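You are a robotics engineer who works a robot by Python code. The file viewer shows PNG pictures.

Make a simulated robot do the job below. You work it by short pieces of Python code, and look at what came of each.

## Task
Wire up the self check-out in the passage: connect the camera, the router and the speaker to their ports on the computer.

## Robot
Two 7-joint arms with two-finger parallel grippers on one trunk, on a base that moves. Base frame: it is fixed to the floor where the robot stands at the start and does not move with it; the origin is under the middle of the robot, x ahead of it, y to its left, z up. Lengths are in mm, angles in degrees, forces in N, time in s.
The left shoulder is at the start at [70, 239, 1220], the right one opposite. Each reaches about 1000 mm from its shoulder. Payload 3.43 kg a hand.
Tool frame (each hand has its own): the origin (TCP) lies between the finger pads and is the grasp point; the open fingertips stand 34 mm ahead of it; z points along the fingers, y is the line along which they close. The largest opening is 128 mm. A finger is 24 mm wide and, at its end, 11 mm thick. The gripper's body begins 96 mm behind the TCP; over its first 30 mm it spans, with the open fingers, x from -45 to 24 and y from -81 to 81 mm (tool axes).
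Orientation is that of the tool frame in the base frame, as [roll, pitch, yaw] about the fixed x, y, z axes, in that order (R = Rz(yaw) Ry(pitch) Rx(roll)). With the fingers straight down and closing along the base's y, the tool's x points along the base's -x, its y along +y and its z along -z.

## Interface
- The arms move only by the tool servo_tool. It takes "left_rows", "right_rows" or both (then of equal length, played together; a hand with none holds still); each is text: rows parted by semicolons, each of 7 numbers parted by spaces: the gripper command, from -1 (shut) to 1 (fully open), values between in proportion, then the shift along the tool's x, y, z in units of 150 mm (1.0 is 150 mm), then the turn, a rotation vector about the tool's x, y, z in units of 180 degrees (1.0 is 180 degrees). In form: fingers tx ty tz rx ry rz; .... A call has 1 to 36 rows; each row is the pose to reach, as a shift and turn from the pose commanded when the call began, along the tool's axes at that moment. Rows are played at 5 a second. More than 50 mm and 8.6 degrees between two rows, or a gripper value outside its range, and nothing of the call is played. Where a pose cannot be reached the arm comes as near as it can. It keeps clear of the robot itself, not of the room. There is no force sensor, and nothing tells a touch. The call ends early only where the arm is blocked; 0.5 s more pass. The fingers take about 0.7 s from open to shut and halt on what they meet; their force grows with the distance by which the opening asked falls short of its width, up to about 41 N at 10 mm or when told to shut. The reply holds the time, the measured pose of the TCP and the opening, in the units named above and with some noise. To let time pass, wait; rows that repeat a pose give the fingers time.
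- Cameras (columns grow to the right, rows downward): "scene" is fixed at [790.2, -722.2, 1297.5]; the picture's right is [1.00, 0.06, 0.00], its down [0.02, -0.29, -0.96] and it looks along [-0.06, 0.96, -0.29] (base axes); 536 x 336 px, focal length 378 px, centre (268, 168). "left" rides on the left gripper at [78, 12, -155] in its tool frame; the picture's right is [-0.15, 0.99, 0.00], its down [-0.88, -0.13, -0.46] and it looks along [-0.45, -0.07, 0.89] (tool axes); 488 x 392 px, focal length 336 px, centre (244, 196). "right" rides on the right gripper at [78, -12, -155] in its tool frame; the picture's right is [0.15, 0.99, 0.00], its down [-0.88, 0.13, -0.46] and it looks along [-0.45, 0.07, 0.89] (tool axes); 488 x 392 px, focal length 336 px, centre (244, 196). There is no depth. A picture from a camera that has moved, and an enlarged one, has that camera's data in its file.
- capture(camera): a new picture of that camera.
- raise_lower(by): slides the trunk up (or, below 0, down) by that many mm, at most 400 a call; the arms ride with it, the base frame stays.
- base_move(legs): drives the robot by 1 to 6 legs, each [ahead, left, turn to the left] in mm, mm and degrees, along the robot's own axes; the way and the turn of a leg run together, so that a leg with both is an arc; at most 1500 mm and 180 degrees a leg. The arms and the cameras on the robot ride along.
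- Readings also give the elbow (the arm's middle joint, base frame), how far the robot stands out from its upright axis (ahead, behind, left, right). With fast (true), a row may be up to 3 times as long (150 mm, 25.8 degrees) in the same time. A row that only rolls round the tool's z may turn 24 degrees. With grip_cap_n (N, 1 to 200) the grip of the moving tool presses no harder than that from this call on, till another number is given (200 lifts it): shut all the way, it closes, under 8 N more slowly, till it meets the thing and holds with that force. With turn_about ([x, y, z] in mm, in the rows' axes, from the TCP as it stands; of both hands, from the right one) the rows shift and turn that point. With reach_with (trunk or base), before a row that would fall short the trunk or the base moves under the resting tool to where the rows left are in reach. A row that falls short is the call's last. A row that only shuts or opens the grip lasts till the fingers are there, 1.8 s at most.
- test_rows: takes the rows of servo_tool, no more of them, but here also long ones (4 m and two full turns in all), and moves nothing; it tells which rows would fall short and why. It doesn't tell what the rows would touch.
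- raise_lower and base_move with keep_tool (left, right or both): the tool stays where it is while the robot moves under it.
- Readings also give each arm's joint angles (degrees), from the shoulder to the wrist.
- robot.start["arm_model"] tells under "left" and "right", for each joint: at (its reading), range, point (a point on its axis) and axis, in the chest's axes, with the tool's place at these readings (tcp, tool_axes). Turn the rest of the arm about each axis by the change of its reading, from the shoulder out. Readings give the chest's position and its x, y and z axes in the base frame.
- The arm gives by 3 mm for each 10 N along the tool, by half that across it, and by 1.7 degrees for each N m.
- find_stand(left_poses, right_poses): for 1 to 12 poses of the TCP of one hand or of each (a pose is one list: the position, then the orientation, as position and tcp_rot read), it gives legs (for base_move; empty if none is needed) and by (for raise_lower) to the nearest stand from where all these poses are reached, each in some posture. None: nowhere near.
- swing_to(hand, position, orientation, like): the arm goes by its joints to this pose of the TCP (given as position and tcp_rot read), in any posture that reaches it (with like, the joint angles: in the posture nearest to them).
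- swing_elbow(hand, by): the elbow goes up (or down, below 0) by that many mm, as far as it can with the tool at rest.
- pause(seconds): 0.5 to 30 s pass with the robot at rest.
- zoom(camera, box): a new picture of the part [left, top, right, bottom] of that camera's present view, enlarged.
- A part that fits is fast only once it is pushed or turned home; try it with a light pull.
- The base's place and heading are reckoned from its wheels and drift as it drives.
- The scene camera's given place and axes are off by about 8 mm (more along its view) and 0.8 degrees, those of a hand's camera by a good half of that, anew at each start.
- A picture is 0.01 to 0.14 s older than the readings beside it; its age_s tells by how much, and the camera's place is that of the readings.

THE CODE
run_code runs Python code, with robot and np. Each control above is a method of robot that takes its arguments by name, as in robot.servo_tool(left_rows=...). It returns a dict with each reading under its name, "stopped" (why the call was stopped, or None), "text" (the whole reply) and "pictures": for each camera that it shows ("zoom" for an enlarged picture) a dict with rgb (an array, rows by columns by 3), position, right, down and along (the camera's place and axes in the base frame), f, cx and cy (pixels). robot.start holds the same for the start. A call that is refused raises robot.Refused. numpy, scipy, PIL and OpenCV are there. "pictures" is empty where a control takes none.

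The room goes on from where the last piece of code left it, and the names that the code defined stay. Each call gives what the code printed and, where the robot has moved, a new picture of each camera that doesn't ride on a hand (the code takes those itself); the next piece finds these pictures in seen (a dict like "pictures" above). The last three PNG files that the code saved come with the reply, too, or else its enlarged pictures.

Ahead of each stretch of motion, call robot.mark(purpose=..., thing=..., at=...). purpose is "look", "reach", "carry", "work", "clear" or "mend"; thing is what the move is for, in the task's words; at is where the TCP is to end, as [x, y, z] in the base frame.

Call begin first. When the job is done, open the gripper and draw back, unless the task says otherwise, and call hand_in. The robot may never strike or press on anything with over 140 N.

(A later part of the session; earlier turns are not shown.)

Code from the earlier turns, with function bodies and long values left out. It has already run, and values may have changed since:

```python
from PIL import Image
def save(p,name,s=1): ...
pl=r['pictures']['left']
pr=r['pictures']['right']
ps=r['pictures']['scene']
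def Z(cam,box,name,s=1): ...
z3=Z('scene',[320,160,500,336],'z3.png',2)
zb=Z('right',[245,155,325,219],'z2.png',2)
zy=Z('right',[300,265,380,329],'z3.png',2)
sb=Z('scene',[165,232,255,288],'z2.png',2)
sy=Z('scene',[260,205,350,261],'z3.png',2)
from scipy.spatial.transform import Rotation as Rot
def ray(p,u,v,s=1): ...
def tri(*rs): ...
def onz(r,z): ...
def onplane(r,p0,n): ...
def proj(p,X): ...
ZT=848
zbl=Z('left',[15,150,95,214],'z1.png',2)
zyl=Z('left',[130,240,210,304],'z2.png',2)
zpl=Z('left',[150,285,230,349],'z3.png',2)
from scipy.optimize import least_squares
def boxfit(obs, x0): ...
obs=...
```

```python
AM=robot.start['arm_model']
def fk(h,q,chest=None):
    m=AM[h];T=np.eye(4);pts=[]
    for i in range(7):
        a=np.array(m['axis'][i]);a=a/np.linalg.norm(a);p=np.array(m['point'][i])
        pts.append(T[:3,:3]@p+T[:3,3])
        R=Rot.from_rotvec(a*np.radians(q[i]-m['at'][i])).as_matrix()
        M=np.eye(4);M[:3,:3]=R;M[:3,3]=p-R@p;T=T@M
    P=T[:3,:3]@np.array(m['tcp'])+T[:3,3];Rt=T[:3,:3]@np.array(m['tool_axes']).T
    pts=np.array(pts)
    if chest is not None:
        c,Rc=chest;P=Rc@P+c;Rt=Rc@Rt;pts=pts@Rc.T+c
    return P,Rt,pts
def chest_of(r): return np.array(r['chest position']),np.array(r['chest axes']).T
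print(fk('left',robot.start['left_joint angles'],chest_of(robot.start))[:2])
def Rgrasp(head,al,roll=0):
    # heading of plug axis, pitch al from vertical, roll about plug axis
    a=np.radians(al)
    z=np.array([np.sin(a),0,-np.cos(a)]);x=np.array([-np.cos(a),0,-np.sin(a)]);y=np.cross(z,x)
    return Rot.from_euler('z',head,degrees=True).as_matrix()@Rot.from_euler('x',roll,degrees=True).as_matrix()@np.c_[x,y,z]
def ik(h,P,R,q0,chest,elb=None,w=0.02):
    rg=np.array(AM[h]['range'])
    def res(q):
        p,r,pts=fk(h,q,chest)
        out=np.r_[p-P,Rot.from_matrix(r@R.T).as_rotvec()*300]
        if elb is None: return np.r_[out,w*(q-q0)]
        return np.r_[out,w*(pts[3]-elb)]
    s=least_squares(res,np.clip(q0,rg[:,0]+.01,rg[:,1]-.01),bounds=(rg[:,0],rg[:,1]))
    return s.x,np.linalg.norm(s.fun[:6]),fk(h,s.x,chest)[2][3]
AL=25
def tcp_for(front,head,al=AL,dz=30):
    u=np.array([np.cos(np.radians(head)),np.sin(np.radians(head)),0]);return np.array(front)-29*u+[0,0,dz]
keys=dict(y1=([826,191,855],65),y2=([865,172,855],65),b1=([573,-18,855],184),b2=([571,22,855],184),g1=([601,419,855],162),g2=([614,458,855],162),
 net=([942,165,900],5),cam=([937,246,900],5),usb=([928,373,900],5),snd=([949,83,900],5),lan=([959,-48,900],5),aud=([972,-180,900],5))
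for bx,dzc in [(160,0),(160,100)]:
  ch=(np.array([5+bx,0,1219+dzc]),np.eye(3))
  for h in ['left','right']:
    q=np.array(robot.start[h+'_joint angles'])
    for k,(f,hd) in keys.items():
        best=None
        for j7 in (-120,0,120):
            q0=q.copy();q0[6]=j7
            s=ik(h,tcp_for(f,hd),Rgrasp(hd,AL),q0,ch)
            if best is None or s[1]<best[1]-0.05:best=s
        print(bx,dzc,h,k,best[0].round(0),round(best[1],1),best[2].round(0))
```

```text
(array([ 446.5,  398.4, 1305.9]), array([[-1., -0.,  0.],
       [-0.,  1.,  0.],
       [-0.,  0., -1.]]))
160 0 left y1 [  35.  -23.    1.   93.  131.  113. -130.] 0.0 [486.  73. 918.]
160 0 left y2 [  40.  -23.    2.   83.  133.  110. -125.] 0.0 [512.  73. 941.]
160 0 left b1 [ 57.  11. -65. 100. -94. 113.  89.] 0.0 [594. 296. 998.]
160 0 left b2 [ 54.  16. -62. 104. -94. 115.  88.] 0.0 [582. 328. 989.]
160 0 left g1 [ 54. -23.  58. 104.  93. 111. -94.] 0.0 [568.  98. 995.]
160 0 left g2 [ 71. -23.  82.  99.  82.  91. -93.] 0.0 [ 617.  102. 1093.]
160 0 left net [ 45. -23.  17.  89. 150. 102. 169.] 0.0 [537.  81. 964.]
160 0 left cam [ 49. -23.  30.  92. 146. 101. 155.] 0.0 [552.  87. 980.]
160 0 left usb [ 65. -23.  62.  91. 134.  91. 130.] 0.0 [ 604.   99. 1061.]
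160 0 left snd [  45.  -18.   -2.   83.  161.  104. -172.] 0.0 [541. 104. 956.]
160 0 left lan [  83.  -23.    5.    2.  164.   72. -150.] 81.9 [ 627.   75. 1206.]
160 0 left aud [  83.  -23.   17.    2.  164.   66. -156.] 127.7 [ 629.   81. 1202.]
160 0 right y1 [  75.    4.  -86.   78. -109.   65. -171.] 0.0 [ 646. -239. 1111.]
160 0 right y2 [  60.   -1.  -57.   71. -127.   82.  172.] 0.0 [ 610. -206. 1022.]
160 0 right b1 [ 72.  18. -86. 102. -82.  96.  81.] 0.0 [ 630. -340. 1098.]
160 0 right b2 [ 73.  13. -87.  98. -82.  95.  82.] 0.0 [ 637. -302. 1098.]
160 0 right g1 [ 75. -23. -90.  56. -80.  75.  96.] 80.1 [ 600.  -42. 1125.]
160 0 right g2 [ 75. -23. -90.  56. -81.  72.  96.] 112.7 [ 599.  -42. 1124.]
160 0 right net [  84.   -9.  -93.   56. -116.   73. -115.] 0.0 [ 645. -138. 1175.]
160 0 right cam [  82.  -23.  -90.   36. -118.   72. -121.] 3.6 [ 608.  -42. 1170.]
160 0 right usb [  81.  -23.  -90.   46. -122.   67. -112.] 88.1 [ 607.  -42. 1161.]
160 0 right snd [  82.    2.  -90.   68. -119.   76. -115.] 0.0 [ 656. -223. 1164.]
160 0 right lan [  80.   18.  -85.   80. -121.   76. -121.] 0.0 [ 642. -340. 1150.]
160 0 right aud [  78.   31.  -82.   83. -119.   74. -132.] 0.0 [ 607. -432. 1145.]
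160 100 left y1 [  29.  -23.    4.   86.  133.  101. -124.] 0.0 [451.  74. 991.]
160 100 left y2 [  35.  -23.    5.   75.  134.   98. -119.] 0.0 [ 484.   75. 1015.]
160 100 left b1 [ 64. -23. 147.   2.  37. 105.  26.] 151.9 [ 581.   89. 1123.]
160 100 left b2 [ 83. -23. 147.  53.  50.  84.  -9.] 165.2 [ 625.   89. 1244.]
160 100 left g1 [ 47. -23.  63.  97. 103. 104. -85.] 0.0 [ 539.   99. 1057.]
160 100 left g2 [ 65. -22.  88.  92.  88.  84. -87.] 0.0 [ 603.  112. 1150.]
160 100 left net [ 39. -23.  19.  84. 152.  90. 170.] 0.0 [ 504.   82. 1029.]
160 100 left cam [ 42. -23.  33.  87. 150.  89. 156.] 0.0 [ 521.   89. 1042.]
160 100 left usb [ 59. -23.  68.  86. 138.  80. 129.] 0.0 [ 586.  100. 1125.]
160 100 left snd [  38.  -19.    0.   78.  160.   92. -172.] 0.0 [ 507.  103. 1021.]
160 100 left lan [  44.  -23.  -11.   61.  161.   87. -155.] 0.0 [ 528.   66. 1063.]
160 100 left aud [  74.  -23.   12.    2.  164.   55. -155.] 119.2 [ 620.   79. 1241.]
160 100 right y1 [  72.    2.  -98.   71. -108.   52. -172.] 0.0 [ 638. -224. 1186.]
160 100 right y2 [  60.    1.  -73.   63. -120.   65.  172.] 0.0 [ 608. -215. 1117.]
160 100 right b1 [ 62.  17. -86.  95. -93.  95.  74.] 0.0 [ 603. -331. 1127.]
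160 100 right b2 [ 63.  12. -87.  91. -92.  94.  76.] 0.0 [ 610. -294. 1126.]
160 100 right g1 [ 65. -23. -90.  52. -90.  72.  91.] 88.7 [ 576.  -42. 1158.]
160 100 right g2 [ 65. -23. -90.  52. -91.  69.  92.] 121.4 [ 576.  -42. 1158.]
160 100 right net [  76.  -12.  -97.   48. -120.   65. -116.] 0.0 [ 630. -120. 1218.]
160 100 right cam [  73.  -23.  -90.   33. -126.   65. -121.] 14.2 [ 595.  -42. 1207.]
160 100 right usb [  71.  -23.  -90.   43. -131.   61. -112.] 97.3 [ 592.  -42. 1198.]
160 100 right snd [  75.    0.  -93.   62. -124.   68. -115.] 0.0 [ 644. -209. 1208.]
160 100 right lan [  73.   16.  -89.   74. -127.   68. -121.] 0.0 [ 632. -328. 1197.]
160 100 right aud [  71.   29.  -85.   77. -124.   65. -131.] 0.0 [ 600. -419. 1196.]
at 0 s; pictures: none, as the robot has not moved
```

```python
def eul(R): return list(Rot.from_matrix(R).as_euler('xyz',degrees=True))
poses=[list(tcp_for(f,hd))+eul(Rgrasp(hd,AL)) for k,(f,hd) in keys.items()]
try:
    r=robot.find_stand(right_poses=[[float(v) for v in p] for p in poses]);print(r['text'])
except Exception as e: print(e)
def chest_at(bx,by,th,dz):
    R=Rot.from_euler('z',th,degrees=True).as_matrix();return (np.array([bx,by,1219+dz])+R@[5,0,0],R)
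def ikm(h,P,R,q0,chest):
    rg=np.array(AM[h]['range'])
    def res(q):
        p,r,pts=fk(h,q,chest)
        m=np.minimum(q-rg[:,0],rg[:,1]-q)
        return np.r_[p-P,Rot.from_matrix(r@R.T).as_rotvec()*300,0.02*np.maximum(0,30-m)**1.5/5,0.001*(q-q0)]
    s=least_squares(res,np.clip(q0,rg[:,0]+.01,rg[:,1]-.01),bounds=(rg[:,0],rg[:,1]),max_nfev=60)
    q=s.x;return q,np.linalg.norm(s.fun[:6]),fk(h,q,chest)[2][3],np.minimum(q-rg[:,0],rg[:,1]-q).min()
for st in [(150,40,15,0),(150,40,20,0),(140,60,20,0),(130,40,25,0),(150,80,15,0),(120,80,25,0)]:
    ch=chest_at(*st);print(st)
    for k,(f,hd) in keys.items():
        q0=np.array([75,5,-85,75,-100,75,90 if hd>100 else -120.])
        s=ikm('right',tcp_for(f,hd),Rgrasp(hd,AL),q0,ch)
        if k in('g1','g2','usb','y2','aud','b1'):print('  ',k,s[0].round(0),round(s[1],1),s[2].round(0),round(s[3]))
print(onplane(ray(pr,0,180,2),[0,-505,0],np.array([0,1,0])))
Z('left',[0,0,200,160],'z1.png',2);Z('right',[0,0,240,192],'z2.png',2);
```

```text
legs: [[225.0, 150.0, 0.0], [0.0, 0.0, 15.0]]
by: 0.0
(150, 40, 15, 0)
   y2 [  96.   26. -120.   90.  -91.   39. -165.] 0.0 [ 705. -230. 1247.] 7
   b1 [ 78.  42. -94. 116. -78.  86.  83.] 0.0 [ 667. -342. 1146.] 28
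   g1 [ 78. -13. -90.  51. -76.  82.  95.] 0.0 [ 633.   55. 1134.] 10
   g2 [ 78. -23. -90.  31. -74.  85.  85.] 1.6 [ 590.  115. 1144.] 0
   usb [  83.  -15.  -90.   35. -118.   74. -116.] 0.0 [ 630.   71. 1172.] 8
   aud [  81.   57.  -89.   95. -115.   68. -127.] 0.0 [ 616. -438. 1182.] 45
(150, 40, 20, 0)
   y2 [  98.   33. -122.   95.  -94.   38. -160.] 0.0 [ 720. -231. 1255.] 12
   b1 [ 75.  49. -91. 120. -79.  86.  85.] 0.0 [ 679. -344. 1142.] 24
   g1 [ 78.  -5. -89.  59. -77.  80. 100.] 0.0 [ 663.   48. 1132.] 18
   g2 [ 78. -13. -90.  43. -75.  83.  92.] 0.0 [ 629.  100. 1139.] 10
   usb [  83.   -5.  -90.   47. -119.   77. -109.] 0.0 [ 668.   52. 1171.] 18
   aud [  83.   65.  -92.   99. -115.   67. -125.] 0.0 [ 622. -442. 1192.] 45
(140, 60, 20, 0)
   y2 [  98.   35. -122.   94.  -93.   38. -164.] 0.0 [ 707. -228. 1252.] 8
   b1 [ 76.  52. -92. 119. -79.  86.  82.] 0.0 [ 661. -341. 1149.] 25
   g1 [ 77.  -2. -88.  63. -77.  81. 100.] 0.0 [ 663.   48. 1129.] 21
   g2 [ 78. -10. -89.  48. -75.  82.  93.] 0.0 [ 635.   98. 1138.] 13
   usb [  83.   -2.  -90.   50. -119.   77. -109.] 0.0 [ 669.   51. 1171.] 21
   aud [  81.   66.  -90.   96. -114.   66. -129.] 0.0 [ 606. -427. 1190.] 43
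(130, 40, 25, 0)
   y2 [  98.   40. -122.   95.  -94.   38. -162.] 0.0 [ 715. -231. 1252.] 10
   b1 [ 74.  56. -90. 120. -79.  86.  84.] 0.0 [ 670. -342. 1147.] 24
   g1 [ 77.   2. -87.  62. -78.  81. 101.] 0.0 [ 666.   47. 1127.] 25
   g2 [ 79.  -6. -89.  47. -75.  82.  93.] 0.0 [ 639.   97. 1139.] 17
   usb [  84.    2.  -91.   50. -118.   77. -108.] 0.0 [ 674.   49. 1174.] 25
   aud [  83.   71.  -93.   98. -114.   65. -127.] 0.0 [ 614. -434. 1198.] 45
(150, 80, 15, 0)
   y2 [  97.   31. -121.   93.  -91.   38. -167.] 0.0 [ 698. -225. 1250.] 5
   b1 [ 78.  48. -95. 118. -79.  86.  80.] 0.0 [ 651. -339. 1153.] 26
   g1 [ 77.  -6. -89.  63. -77.  81.  99.] 0.0 [ 658.   49. 1129.] 17
   g2 [ 78. -14. -90.  48. -76.  83.  93.] 0.0 [ 631.   99. 1136.] 9
   usb [  83.   -6.  -90.   50. -119.   77. -110.] 0.0 [ 663.   53. 1170.] 17
   aud [  82.   61.  -90.   94. -113.   66. -131.] 0.0 [ 598. -419. 1186.] 41
(120, 80, 25, 0)
   y2 [  98.   45. -122.   96.  -93.   39. -167.] 0.0 [ 697. -225. 1249.] 5
   b1 [ 75.  61. -91. 120. -79.  86.  78.] 0.0 [ 642. -337. 1158.] 24
   g1 [ 73.   7. -81.  70. -84.  85. 103.] 0.0 [ 669.   45. 1103.] 30
   g2 [ 78.   1. -87.  58. -77.  82.  97.] 0.0 [ 655.   92. 1130.] 24
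   usb [  84.    8.  -92.   58. -117.   77. -106.] 0.0 [ 684.   46. 1177.] 31
   aud [  83.   74.  -93.   95. -111.   63. -133.] 0.0 [ 591. -408. 1200.] 39
[ 521.4 -505.   779.5]
at 0 s; pictures: scene, z1.png, z2.png
```

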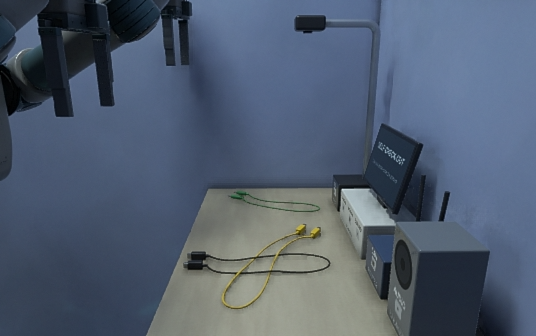

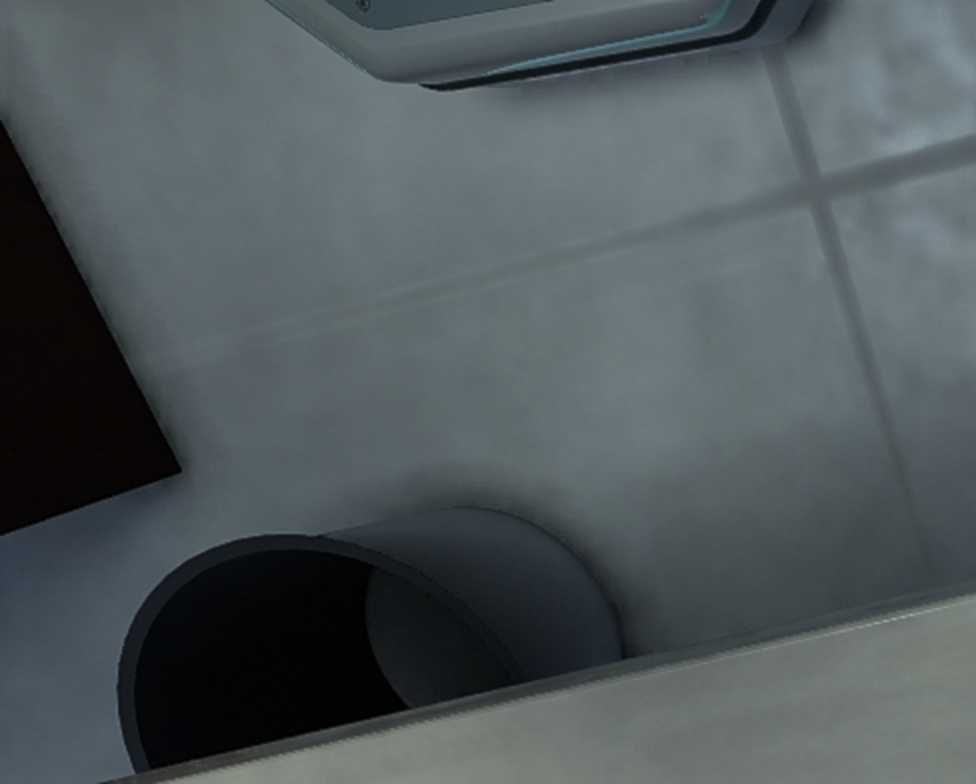

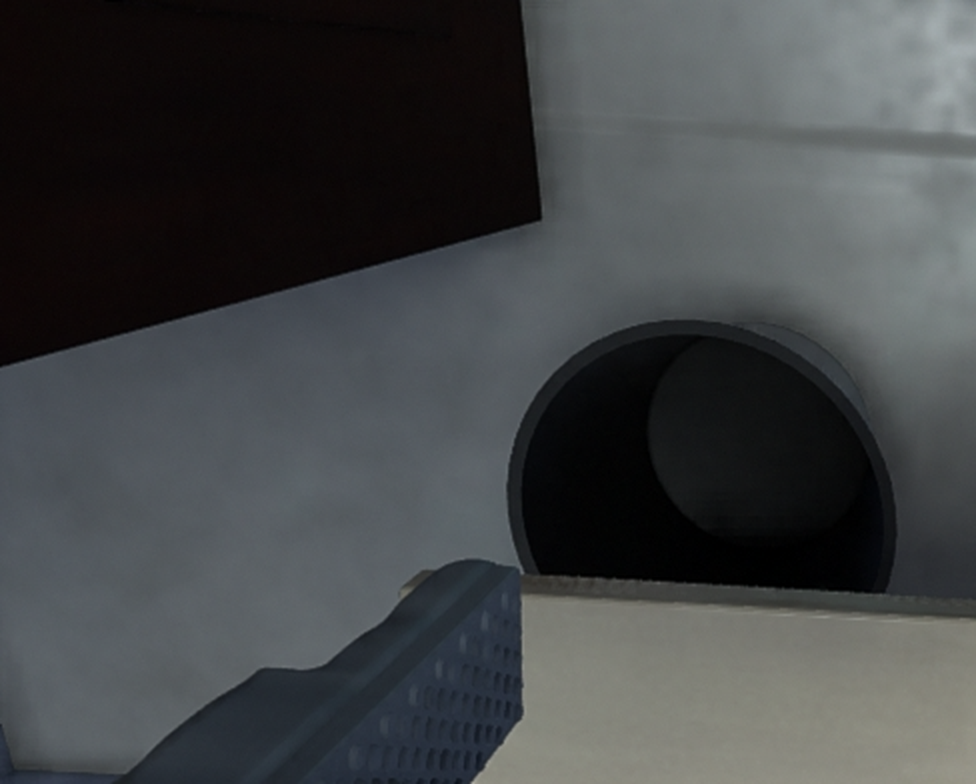

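```python
HP=np.array([[x,y,z] for x in(-24,24) for y in(-81,81) for z in(-96,-126)]+[[x,y,34] for x in(-12,12) for y in(-76,76)]+[[105,y,-160] for y in(-35,45)]+[[-50,y,-130] for y in(-45,45)])
def wall_gap(X): return (462+0.085*X[...,0])-X[...,1]
ST=(180,50,18,0)
chN=chest_at(*ST); ch0=chest_of(robot.start)
qL0=np.array(robot.start['left_joint angles']);rg=np.array(AM['left']['range'])
def res(q):
    P,R,pts=fk('left',q,chN);H=P+HP@R.T
    g=np.r_[wall_gap(H),wall_gap(pts[5:6])-55]
    dcam=np.linalg.norm(H-[830,385,1370],axis=1)
    m=np.minimum(q-rg[:,0],rg[:,1]-q)
    return np.r_[np.maximum(0,55-g),np.maximum(0,1330-H[:,2]),np.maximum(0,150-dcam),np.maximum(0,1380-pts[3,2]),0.1*(q-qL0),np.maximum(0,2-m)]
s=least_squares(res,np.clip(qL0,rg[:,0]+.1,rg[:,1]-.1),bounds=(rg[:,0],rg[:,1]));qT=s.x
print(qT);P,R,pts=fk('left',qT,chN);print(P,R[:,2]*100,pts[3],pts[5],wall_gap(P+HP@R.T).min())
for t in np.linspace(0,1,9):
    P,R,pts=fk('left',qL0+(qT-qL0)*t,ch0);print(round(t,2),P,wall_gap(P+HP@R.T).min().round(0))
```

```text
[123.5 -21.3  24.1 115.8  17.2 113.2  97.1]
[ 241.9  386.9 1443.2] [-11.3  14.8 -98.3] [ 520.7  262.  1468.4] [ 268.6  351.8 1675.1] 54.91641616767566
0.0 [ 446.5  398.4 1305.9] 18.0
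0.12 [ 411.3  401.1 1335.5] 17.0
0.25 [ 374.8  399.  1362.3] 15.0
0.38 [ 337.4  392.3 1385.8] 18.0
0.5 [ 300.   381.3 1405.5] 27.0
0.62 [ 263.3  366.3 1421.2] 41.0
0.75 [ 227.8  347.6 1432.7] 61.0
0.88 [ 194.5  325.7 1439.9] 86.0
1.0 [ 163.7  301.1 1443. ] 114.0
at 0 s; pictures: none, as the robot has not moved
```

```python
from scipy.spatial.transform import Slerp
from scipy.interpolate import CubicSpline, PchipInterpolator
def meas(r,h): return np.array(r[h+'_position'],float),Rot.from_euler('xyz',r[h+'_tcp_rot'],degrees=True).as_matrix()
last=robot.start
CMD={h:meas(last,h) for h in('left','right')}
GRIP={'left':128.,'right':128.}
def g_of(w): return float(np.clip(w/64.-1,-1,1))
def rows_txt(h,traj):
    P0,R0=CMD[h];out=[]
    for P,R,w in traj:
        t=R0.T@(P-P0)/150;rv=Rot.from_matrix(R0.T@R).as_rotvec()/np.pi
        out.append(' '.join('%.5f'%v for v in [g_of(w),*t,*rv]))
    return '; '.join(out)
def path(h,wps,vmax=42,amax=7.5,nmin=2,start=None,ease=True):
    # wps: list of (P,R,w); smooth path through them, eased at both ends
    s0=start if start is not None else (*CMD[h],GRIP[h])
    pts=[s0]+list(wps)
    Ps=np.array([p[0] for p in pts]);Rs=Rot.from_matrix([p[1] for p in pts]);ws=np.array([p[2] for p in pts],float)
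    d=[max(np.linalg.norm(Ps[i+1]-Ps[i])/vmax,np.degrees((Rs[i+1]*Rs[i].inv()).magnitude())/amax,1e-3) for i in range(len(pts)-1)]
    s=np.r_[0,np.cumsum(d)];fP=PchipInterpolator(s,Ps);fR=Slerp(s,Rs)
    ss=np.linspace(0,s[-1],600);PP=fP(ss);RR=fR(ss)
    c=np.r_[0,np.cumsum(np.maximum(np.linalg.norm(np.diff(PP,axis=0),axis=1)/vmax,np.degrees((RR[1:]*RR[:-1].inv()).magnitude())/amax)+1e-9)]
    L=c[-1];n=max(nmin,int(np.ceil(L+(2 if ease and L>1.5 else 0))))
    v=np.ones(n)
    if ease and n>=5: v[[0,-1]]=.35;v[[1,-2]]=.72
    elif ease and n>=3: v[[0,-1]]=.55
    u=np.interp(np.cumsum(v)/v.sum()*L,c,ss);u[-1]=s[-1];u=np.clip(u,0,s[-1])
    return [(fP(x),fR(x).as_matrix(),float(np.interp(x,s,ws))) for x in u]
def test(h,traj):
    r=robot.test_rows(**{h+'_rows':rows_txt(h,traj)});print(r['text']);return r
def go(h,traj,**kw):
    global last
    assert len(traj)<=36,len(traj)
    r=robot.servo_tool(**{h+'_rows':rows_txt(h,traj)},**kw);last=r
    CMD[h]=(traj[-1][0].copy(),traj[-1][1].copy());GRIP[h]=traj[-1][2]
    P,R=meas(r,h)
    print('t',r['time'],'stopped',r['stopped'],'| pos',P,'err',P-CMD[h][0],'rot err',np.degrees(Rot.from_matrix(R@CMD[h][1].T).as_rotvec()),'w',r[h+'_width'],'\n q',r[h+'_joint angles'],'elb',r[h+'_elbow'],'chest',r['chest position'])
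    if r['stopped']: print(r['text'])
    return r
PT,RT,_=fk('left',qT,ch0)
trL=path('left',[(np.array([330,362,1372.]),Slerp([0,1],Rot.from_matrix([CMD['left'][1],RT]))(.45).as_matrix(),128),(PT+[8,0,0],RT,128)])
print(len(trL));test('left',trL)
q=qL0
for P,R,w in trL:
    q,e,el=ik('left',P,R,q,ch0);print(P,q.round(0),round(e,1),el,wall_gap(P+HP@R.T).min().round(0))
```

```text
10
left hand would fall short: row 2, 3, 4, 5, 6, 7, 8, 9, 10 (row 2: joint 2, 6 at its end (1 is at the shoulder); short by 20.0 mm and 4.0 degrees; another posture of the arm reaches the last pose; with reach_with the robot looks for a place from which the rows are in reach)
[ 440.   394.5 1310.3] [112. -23.  64. 106.  58. 115.  87.] 4.1 [ 440.1   99.1 1386.6] 24.0
[ 416.2  388.2 1324.7] [113. -23.  61. 108.  54. 115.  88.] 9.5 [ 436.1   98.4 1394.7] 29.0
[ 382.8  378.6 1343.9] [114. -23.  56. 111.  50. 115.  90.] 15.0 [ 431.3   97.2 1403.3] 37.0
[ 348.9  368.1 1362.3] [115. -23.  51. 113.  45. 115.  91.] 17.5 [ 427.2   95.5 1410. ] 45.0
[ 314.5  356.8 1379.8] [116. -23.  45. 115.  40. 115.  92.] 16.9 [ 422.8   93.6 1416.6] 54.0
[ 279.5  344.4 1396.6] [117. -23.  40. 116.  34. 115.  94.] 13.5 [ 417.1   91.4 1425. ] 66.0
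[ 244.5  331.1 1412.7] [119. -23.  35. 117.  28. 115.  95.] 8.0 [ 409.7   89.3 1435.5] 80.0
[ 209.4  317.  1427.8] [121. -23.  30. 116.  23. 115.  97.] 0.9 [ 400.3   87.3 1448.4] 96.0
[ 184.1  306.4 1438.2] [122. -23.  27. 116.  20. 114.  99.] 0.0 [ 392.3   86.8 1459.2] 108.0
[ 171.7  301.1 1443. ] [123. -23.  26. 115.  18. 114. 100.] 0.0 [ 388.3   86.9 1464.6] 115.0
at 0 s; pictures: scene
```

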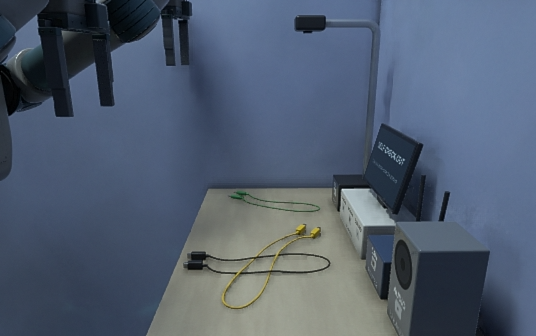

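```python
for sgn in (-1,1):
    q=qL0.copy();q[4]+=sgn*10;print(sgn,fk('left',q,ch0)[0])
def gaps(qT):
    out=[]
    for t in np.linspace(0,1,9):
        P,R,pts=fk('left',qL0+(qT-qL0)*t,ch0);out.append(wall_gap(P+HP@R.T).min())
    return np.array(out)
def res(q):
    P,R,pts=fk('left',q,chN);H=P+HP@R.T
    g=np.r_[wall_gap(H),wall_gap(pts[5:6])-55]
    dcam=np.linalg.norm(H-[830,385,1370],axis=1)
    m=np.minimum(q-rg[:,0],rg[:,1]-q)
    gg=gaps(q)
    return np.r_[np.maximum(0,55-g),np.maximum(0,1350-H[:,2]),np.maximum(0,150-dcam),np.maximum(0,1380-pts[3,2]),0.1*(q-qL0),3*np.maximum(0,4-m),3*np.maximum(0,gg[0]+np.arange(9)*2-gg)]
s=least_squares(res,np.clip(qT,rg[:,0]+.1,rg[:,1]-.1),bounds=(rg[:,0],rg[:,1]));qT=s.x
print(qT,gaps(qT));P,R,pts=fk('left',qT,chN);print(P,R[:,2]*100,pts[3],pts[5],wall_gap(P+HP@R.T).min())
P0f,R0f,_=fk('left',qL0,ch0);dP=CMD['left'][0]-P0f;dR=CMD['left'][1]@R0f.T
v=np.array([.35,.7]+[1]*7+[.7,.35]);trL=[]
for t in np.cumsum(v)/v.sum():
    P,R,_=fk('left',qL0+(qT-qL0)*t,ch0);trL.append((P+dP,dR@R,128))
print(np.array([t[0] for t in trL]));test('left',trL);
```

```text
-1 [ 409.6  394.3 1308.8]
1 [ 483.6  399.9 1308.9]
[115.  -20.1  24.5 127.2 -11.9 111.7  61.8] [ 18.5  19.3  22.5  33.6  50.3  70.9  95.7 123.8 154.5]
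[ 241.3  283.3 1391.1] [-18.2 -39.6 -90. ] [ 552.1  281.4 1420. ] [ 284.5  376.5 1603.5] 84.64991623976545
[[ 435.6  398.5 1309.3]
 [ 403.9  398.  1321.1]
 [ 359.3  391.4 1337. ]
 [ 316.4  378.3 1351.1]
 [ 276.2  359.3 1363.2]
 [ 239.3  334.9 1372.8]
 [ 206.6  306.2 1380.1]
 [ 178.5  274.1 1384.9]
 [ 155.2  239.5 1387.5]
 [ 141.8  214.4 1388.2]
 [ 136.   201.7 1388.3]]
every row is in reach
at 0 s; pictures: scene
```

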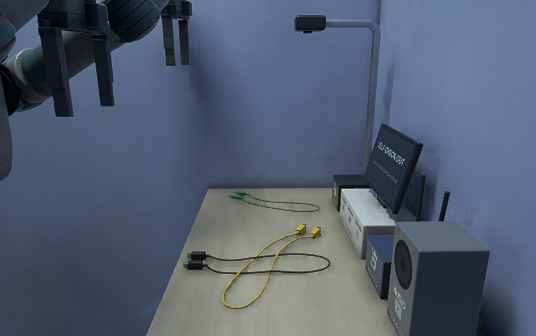

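```python
v=np.array([.4,.8]+[1]*5+[.8,.4]);trL=[]
for t in np.cumsum(v)/v.sum()*0.82:
    P,R,pts=fk('left',qL0+(qT-qL0)*t,ch0);trL.append((P+dP,dR@R,128))
P,R,pts=fk('left',qL0+(qT-qL0)*0.82,chN);print(wall_gap(P+HP@R.T).min(),wall_gap(pts[5])-55,trL[-1][0])
robot.mark(purpose='clear',thing='idle left hand, away from the passage wall',at=[float(x) for x in trL[-1][0]])
r=go('left',trL);print(r['stands out'])
qL=np.array(r['left_joint angles']);P,R,pts=fk('left',qL,chN);print('gap at new stand',wall_gap(P+HP@R.T).min(),wall_gap(pts[5])-55,pts[3])
```

```text
28.471903610161462 17.573323286538766 [ 168.3  260.1 1386.3]
t 3.2 stopped None | pos [ 166.5  261.6 1387.5] err [-1.8  1.5  1.2] rot err [0.  0.1 0.1] w 128.1 
 q [110.1, -12.2, 22.8, 123.5, -0.2, 111.8, 53.7] elb [452.6, 161.4, 1396.4] chest [4.4, -0.2, 1219.5]
[546.0, 299.0, 365.0, 459.0]
gap at new stand 27.844487824980433 17.059375862326192 [ 562.5  344.1 1394.3]
at 3 s; pictures: scene
```

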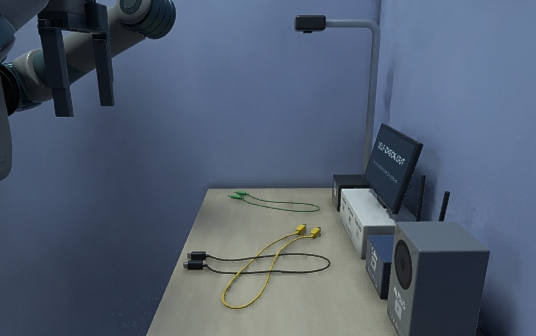

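```python
ST=(215,20,18,0);chN=chest_at(*ST)
P,R,pts=fk('left',qL,chN);print('gap',wall_gap(P+HP@R.T).min(),wall_gap(pts[5])-55)
for k,(f,hd) in keys.items():
    q0=np.array([75,5,-85,75,-100,75,90 if hd>100 else -120.])
    s=ikm('right',tcp_for(f,hd),Rgrasp(hd,AL),q0,chN);print('  ',k,s[0].round(0),round(s[1],1),s[2].round(0),round(s[3]))
th=np.radians(18);d=Rot.from_euler('z',-th/2).as_matrix()[:2,:2]@np.array([215,20.])/(np.sin(th/2)/(th/2))
robot.mark(purpose='reach',thing='network cable plug',at=[815.,165.,950.])
r=robot.base_move(legs=[[float(d[0]),float(d[1]),18.]]);print(r['text']);last=r
CMD={h:meas(r,h) for h in('left','right')}
r1=robot.capture(camera='right');pr1=r1['pictures']['right'];save(pr1,'r.png',2)
```

```text
gap 60.819487824980456 50.034375862326215
   y1 [  84.   31. -101.  109. -115.   57. -143.] 0.0 [ 777. -255. 1173.] 29
   y2 [  96.   30. -118.  104. -106.   43. -145.] 0.0 [ 780. -249. 1243.] 27
   b1 [ 73.  43. -91. 127. -82.  84.  97.] 0.0 [ 743. -344. 1123.] 17
   b2 [ 73.  37. -90. 124. -82.  84.  99.] 0.0 [ 756. -302. 1116.] 20
   g1 [ 77. -10. -90.  64. -79.  78. 108.] 0.0 [ 707.   42. 1125.] 13
   g2 [ 77. -18. -90.  49. -77.  80. 100.] 0.0 [ 676.   87. 1133.] 5
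   net [  86.   21.  -96.   94. -119.   81.  -91.] 0.0 [ 784. -180. 1190.] 34
   cam [  85.   11.  -95.   82. -119.   82.  -92.] 0.0 [ 775.  -99. 1184.] 33
   usb [  83.   -9.  -90.   55. -121.   82. -100.] 0.0 [ 721.   34. 1167.] 14
   snd [  87.   32.  -97.  102. -120.   80.  -93.] 0.0 [ 778. -260. 1194.] 35
   lan [  88.   49. -100.  110. -120.   75. -100.] 0.0 [ 739. -379. 1205.] 34
   aud [  90.   65. -102.  111. -118.   67. -113.] 0.0 [ 673. -475. 1213.] 33
time: 5.9
left_position: [292.6, 320.4, 1387.9]
left_tcp_rot: [179.2, -22.4, -129.5]
left_width: 128.1
left_joint angles: [110.2, -12.2, 22.8, 123.6, -0.3, 111.8, 53.7]
left_elbow: [599.1, 314.3, 1391.4]
right_position: [654.5, 76.6, 1236.4]
right_tcp_rot: [-180.0, -0.2, -161.8]
right_width: 128.1
right_joint angles: [101.7, 22.9, -59.8, 115.9, -63.0, 115.0, -77.9]
right_elbow: [774.1, -198.3, 1318.6]
trunk travel left (down, up): [-700.0, 240.0]
robot x, y, heading: [213.1, 17.6, 18.0]
stands out: [545.0, 299.0, 365.0, 458.0]
chest position: [220.6, 21.2, 1219.6]
chest axes: [[0.9504, 0.3109, -0.0032], [-0.3109, 0.9505, 0.0003], [0.0031, 0.0008, 1.0]]
at 6 s; pictures: scene, r.png
```

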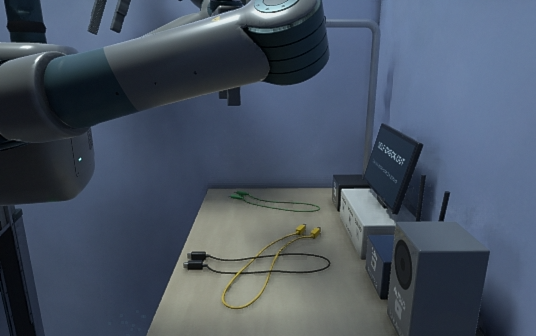

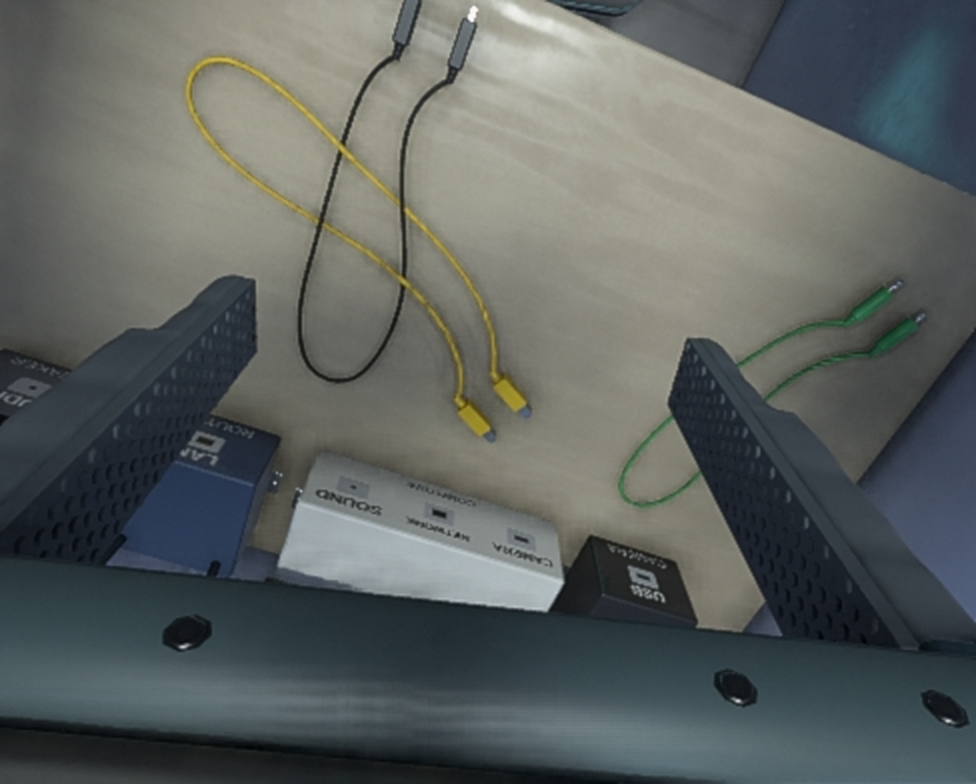

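```python
import cv2
from PIL import ImageDraw
def full(cam):
    return robot.capture(camera=cam)['pictures'][cam]
def zoom_at(cam,pf,X,k=6):
    H,W=pf['rgb'].shape[:2];u,v=proj(pf,X) if len(X)==3 else X
    w,h=W/k,H/k;u=np.clip(u,w/2,W-w/2);v=np.clip(v,h/2,H-h/2)
    return robot.zoom(camera=cam,box=[float(u-w/2),float(v-h/2),float(u+w/2),float(v+h/2)])['pictures']['zoom']
def sheet(ps,name,cols=3,s=1,marks=None):
    ims=[]
    for i,p in enumerate(ps):
        im=Image.fromarray(p['rgb'].astype(np.uint8));im=im.resize((int(im.width*s),int(im.height*s)),Image.LANCZOS)
        if marks and marks[i] is not None:
            d=ImageDraw.Draw(im)
            for u,v in marks[i]: u*=s;v*=s;d.line([u-4,v,u+4,v],fill='red');d.line([u,v-4,u,v+4],fill='red')
        ims.append(im)
    W=max(i.width for i in ims);H=max(i.height for i in ims);rows=(len(ims)+cols-1)//cols
    S=Image.new('RGB',(W*min(cols,len(ims)),H*rows))
    for i,im in enumerate(ims):S.paste(im,((i%cols)*W,(i//cols)*H))
    S.save(name)
PORT={k:np.array(keys[k][0],float) for k in('net','cam','usb','snd','lan','aud')}
pf=full('right')
V1={k:zoom_at('right',pf,PORT[k]) for k in PORT}
sheet(list(V1.values()),'z1.png',marks=[[proj(V1[k],PORT[k])] for k in PORT])
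for k in V1:print(k,V1[k]['position'],np.round(V1[k]['along'],4).tolist(),V1[k]['f'],V1[k]['cx'],V1[k]['cy'])
V1y=zoom_at('right',pf,[838,168,857]);save(V1y,'z2.png',2)
psf=full('scene');S1={k:zoom_at('scene',psf,PORT[k]) for k in PORT}
sheet(list(S1.values()),'z3.png',marks=[[proj(S1[k],PORT[k])] for k in PORT])
```

```text
net [ 585.2   41.3 1391.5] [0.4069, 0.2026, -0.8907] 2014.6 404.0 -169.2
cam [ 585.2   41.3 1391.5] [0.4069, 0.2026, -0.8907] 2012.2 158.3 -251.5
usb [ 585.2   41.3 1391.5] [0.4069, 0.2026, -0.8907] 2012.2 -206.2 -370.8
snd [ 585.2   41.3 1391.5] [0.4069, 0.2026, -0.8907] 2014.6 666.9 -86.4
lan [ 585.2   41.3 1391.5] [0.4069, 0.2026, -0.8907] 2011.8 1111.3 57.5
aud [ 585.2   41.3 1391.5] [0.4069, 0.2026, -0.8907] 2014.6 1464.6 205.9
at 6 s; pictures: z1.png, z2.png, z3.png
```

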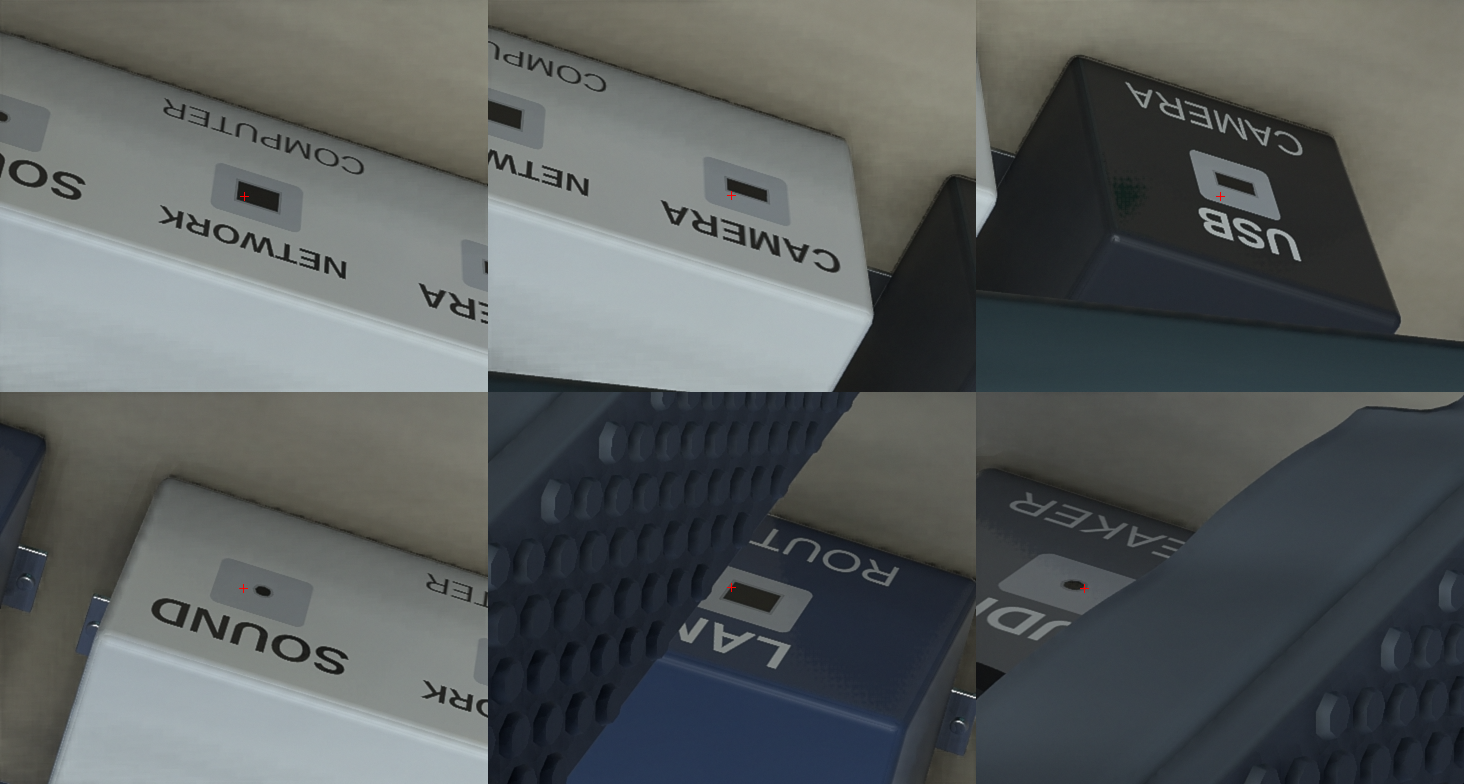

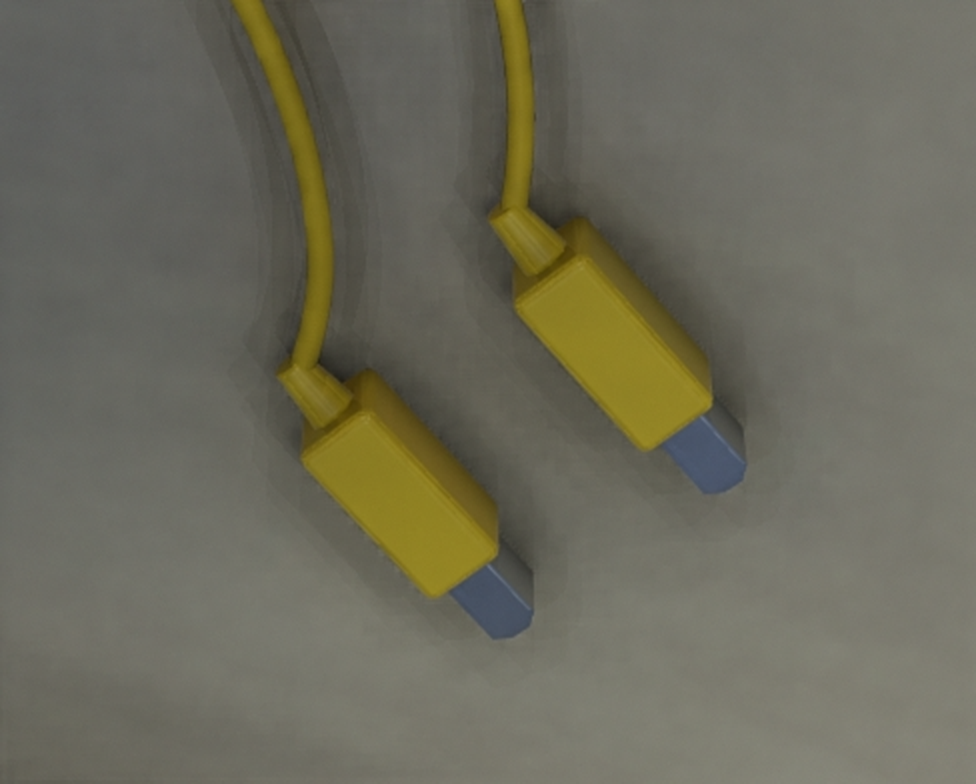

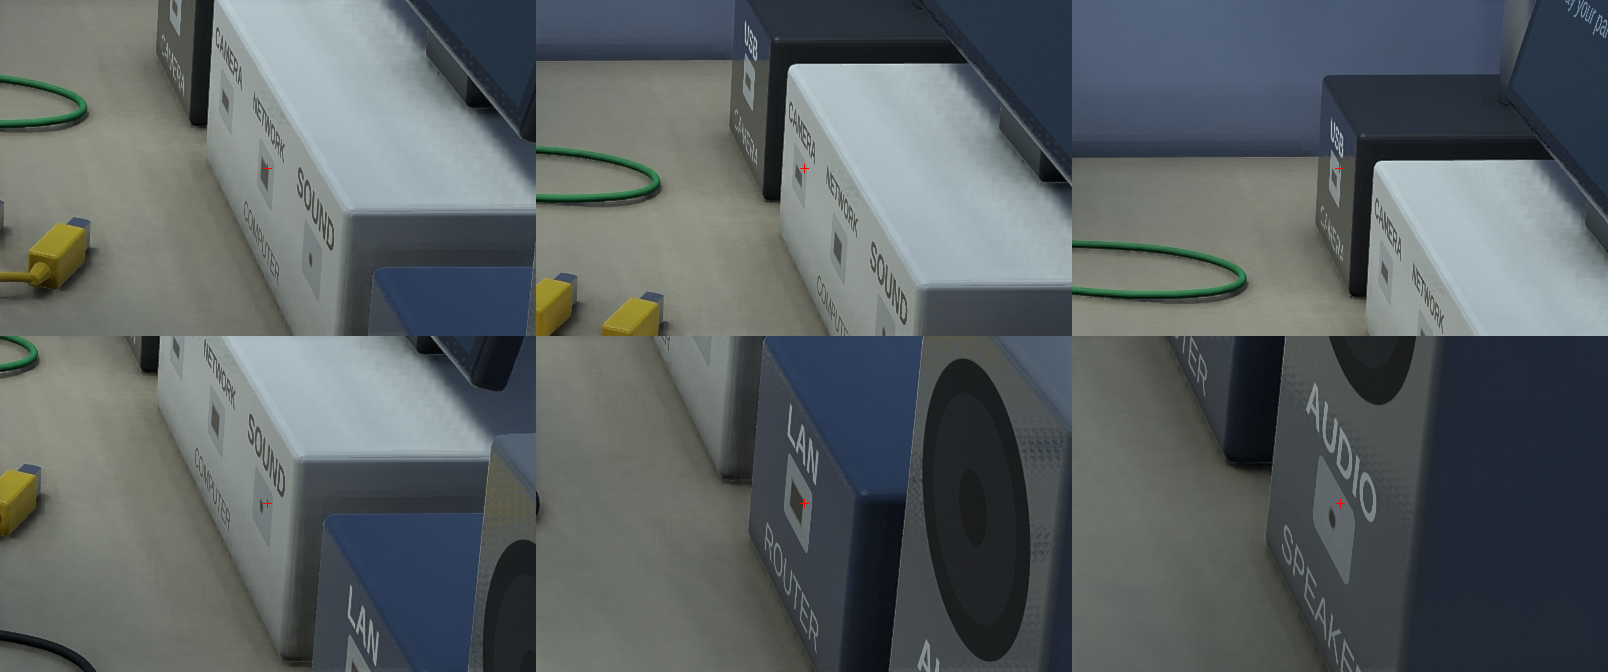

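```python
def blob(p,uv,rad=30,frac=0.5):
    g=p['rgb'].astype(float).mean(2);u,v=int(round(uv[0])),int(round(uv[1]))
    x0,y0=max(0,u-rad),max(0,v-rad);sub=cv2.GaussianBlur(g,(0,0),0.7)[y0:v+rad+1,x0:u+rad+1]
    lo=np.median(sub[v-y0-1:v-y0+2,u-x0-1:u-x0+2]);hi=np.percentile(sub,80)
    m=(sub<lo+frac*(hi-lo)).astype(np.uint8);n,lab=cv2.connectedComponents(m,connectivity=4)
    k=lab[v-y0,u-x0];ys,xs=np.nonzero(lab==k)
    return np.array([xs.mean()+x0+.5,ys.mean()+y0+.5]),len(xs)
OBS=[]  # (camera, picture-meta, name, uv)
def meta(p): return {k:(np.array(v,float) if hasattr(v,'__len__') else v) for k,v in p.items() if k!='rgb'}
def add(cam,p,name,uv): OBS.append((cam,meta(p),name,np.array(uv,float)))
seeds=dict(net=(258,197),cam=(747-488,190),usb=(1236-976,183),snd=(263,591-392),lan=(754-488,598-392),aud=(1072-976,585-392))
for k,s_ in seeds.items():
    c,n=blob(V1[k],s_,28 if k not in('snd','aud') else 18);print(k,c,n);add('right',V1[k],k,c)
seeds=dict(net=(264,174),cam=(798-536,172),usb=(1335-1072,178),snd=(261,506-336),lan=(797-536,501-336),aud=(1332-1072,519-336))
for k,s_ in seeds.items():
    c,n=blob(S1[k],s_,16);print(k,c,n);add('scene',S1[k],k,c)
for k in PORT: print(k,tri(*[ray(o[1],*o[3]) for o in OBS if o[2]==k]))
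def topfit(p,pts,z,s=2):
    # pts: rear-left, front-left, front-right, rear-right of the top face
    P=np.array([onz(ray(p,u,v,s),z) for u,v in pts]);c=P.mean(0);d=(P[1]+P[2]-P[0]-P[3])/2;w=(P[0]+P[1]-P[2]-P[3])/2
    return c,np.degrees(np.arctan2(d[1],d[0])),np.linalg.norm(d),np.linalg.norm(w)
print(topfit(V1y,[(582,256),(714,404),(646,454),(513,305)],866))
print(topfit(V1y,[(366,408),(500,552),(434,600),(300,458)],866))
```

```text
net [258.2 196.5] 805
cam [259.  190.2] 488
usb [259.3 184. ] 436
snd [263.1 199.2] 117
lan [264.3 205.1] 947
aud [ 98.2 193.2] 155
net [264.6 174.3] 190
cam [262.7 176.1] 96
usb [262.3 178.3] 53
snd [261.5 170.5] 37
lan [260.5 166.1] 306
aud [260.1 182.8] 85
net (array([942.3, 169.8, 895.6]), array([0.9, 0.9]))
cam (array([936.1, 251.3, 894.3]), array([0.7, 0.7]))
usb (array([926.6, 379.9, 892. ]), array([0.4, 0.4]))
snd (array([948.6,  88.6, 896.8]), array([1.1, 1.1]))
lan (array([959. , -42.3, 898.2]), array([1.5, 1.5]))
aud (array([ 970.9, -183. ,  898.7]), array([2., 2.]))
(array([820.1, 179.8, 866. ]), np.float64(65.3570627722982), np.float64(31.596434178533958), np.float64(12.890165162415986))
(array([856.8, 162.7, 866. ]), np.float64(65.35277287294628), np.float64(31.614633943673045), np.float64(13.055416938027129))
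at 6 s; pictures: none, as the robot has not moved
```

```python
ZT=848.5
def uv_(head): a=np.radians(head);return np.array([np.cos(a),np.sin(a),0]),np.array([-np.sin(a),np.cos(a),0])
def pose_corner(F,head,u,n,h,al=AL):
    # TCP pose with the low (rear) fingertip corner at u along the plug from its front face F, n to its left, h above the table
    U,N=uv_(head);R=Rgrasp(head,al);C=np.array([F[0],F[1],ZT+h])+u*U+n*N
    return C-R@np.array([12,0,34.]),R
hd=65.3;U,N=uv_(hd);F1=np.array([820.1,179.8,0])+16.5*U
P,R=pose_corner(F1,hd,-19,8,55)
tr=path('right',[(P+[-45,-25,130],Rgrasp(hd-12,AL-7),50),(P,R,38)]);print(len(tr),P)
r=test('right',tr)
if 'every row' in r['text']:
    robot.mark(purpose='reach',thing='network cable plug (first end)',at=[float(x) for x in P])
    go('right',tr)
    pf=full('right');save(pf,'r.png',2)
```

```text
11 [810.3 177.7 939.4]
every row is in reach
t 9.4 stopped None | pos [810.3 179.  941.2] err [-0.   1.3  1.8] rot err [-0.  -0.1 -0.1] w 38.2 
 q [79.3, 30.9, -87.2, 110.6, -113.7, 69.8, -145.2] elb [775.7, -248.9, 1156.2] chest [221.8, 21.5, 1226.9]
at 9 s; pictures: scene, r.png
```

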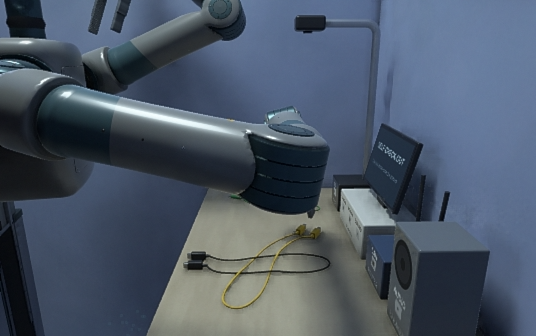

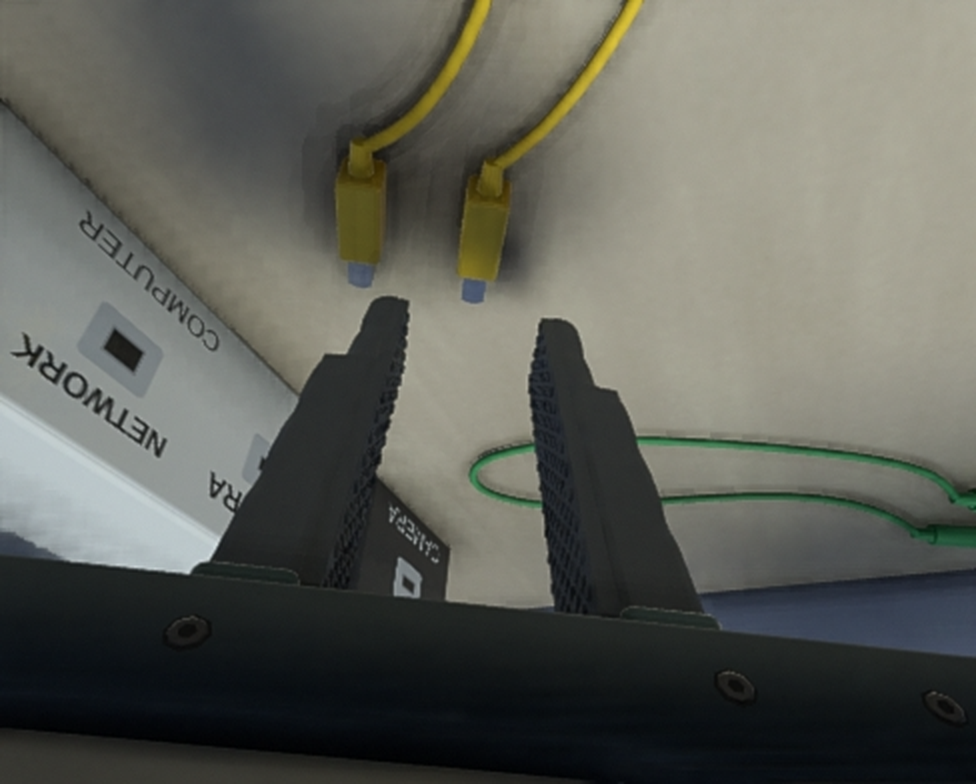

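```python
for i in range(4):
    p=full('right');print(p['position'].tolist(),p['along'].tolist())
pf=p
V2={k:zoom_at('right',pf,PORT[k]) for k in('net','usb')}
V2y=zoom_at('right',pf,(215,115),4);save(V2y,'z1.png',2)
V2f=zoom_at('right',pf,(237,175),4);save(V2f,'z2.png',2)
psf=full('scene');S2=zoom_at('scene',psf,[835,175,875]);
sheet(list(V2.values())+[S2],'z3.png',marks=[[proj(V2[k],PORT[k])] for k in V2]+[None])
```

```text
[764.2, 50.2, 1047.9] [0.2689, 0.7399, -0.6166]
[764.2, 50.2, 1047.9] [0.2689, 0.7399, -0.6166]
[764.2, 50.2, 1047.9] [0.2689, 0.7399, -0.6166]
[764.2, 50.2, 1047.9] [0.2689, 0.7399, -0.6166]
at 9 s; pictures: z1.png, z2.png, z3.png
```

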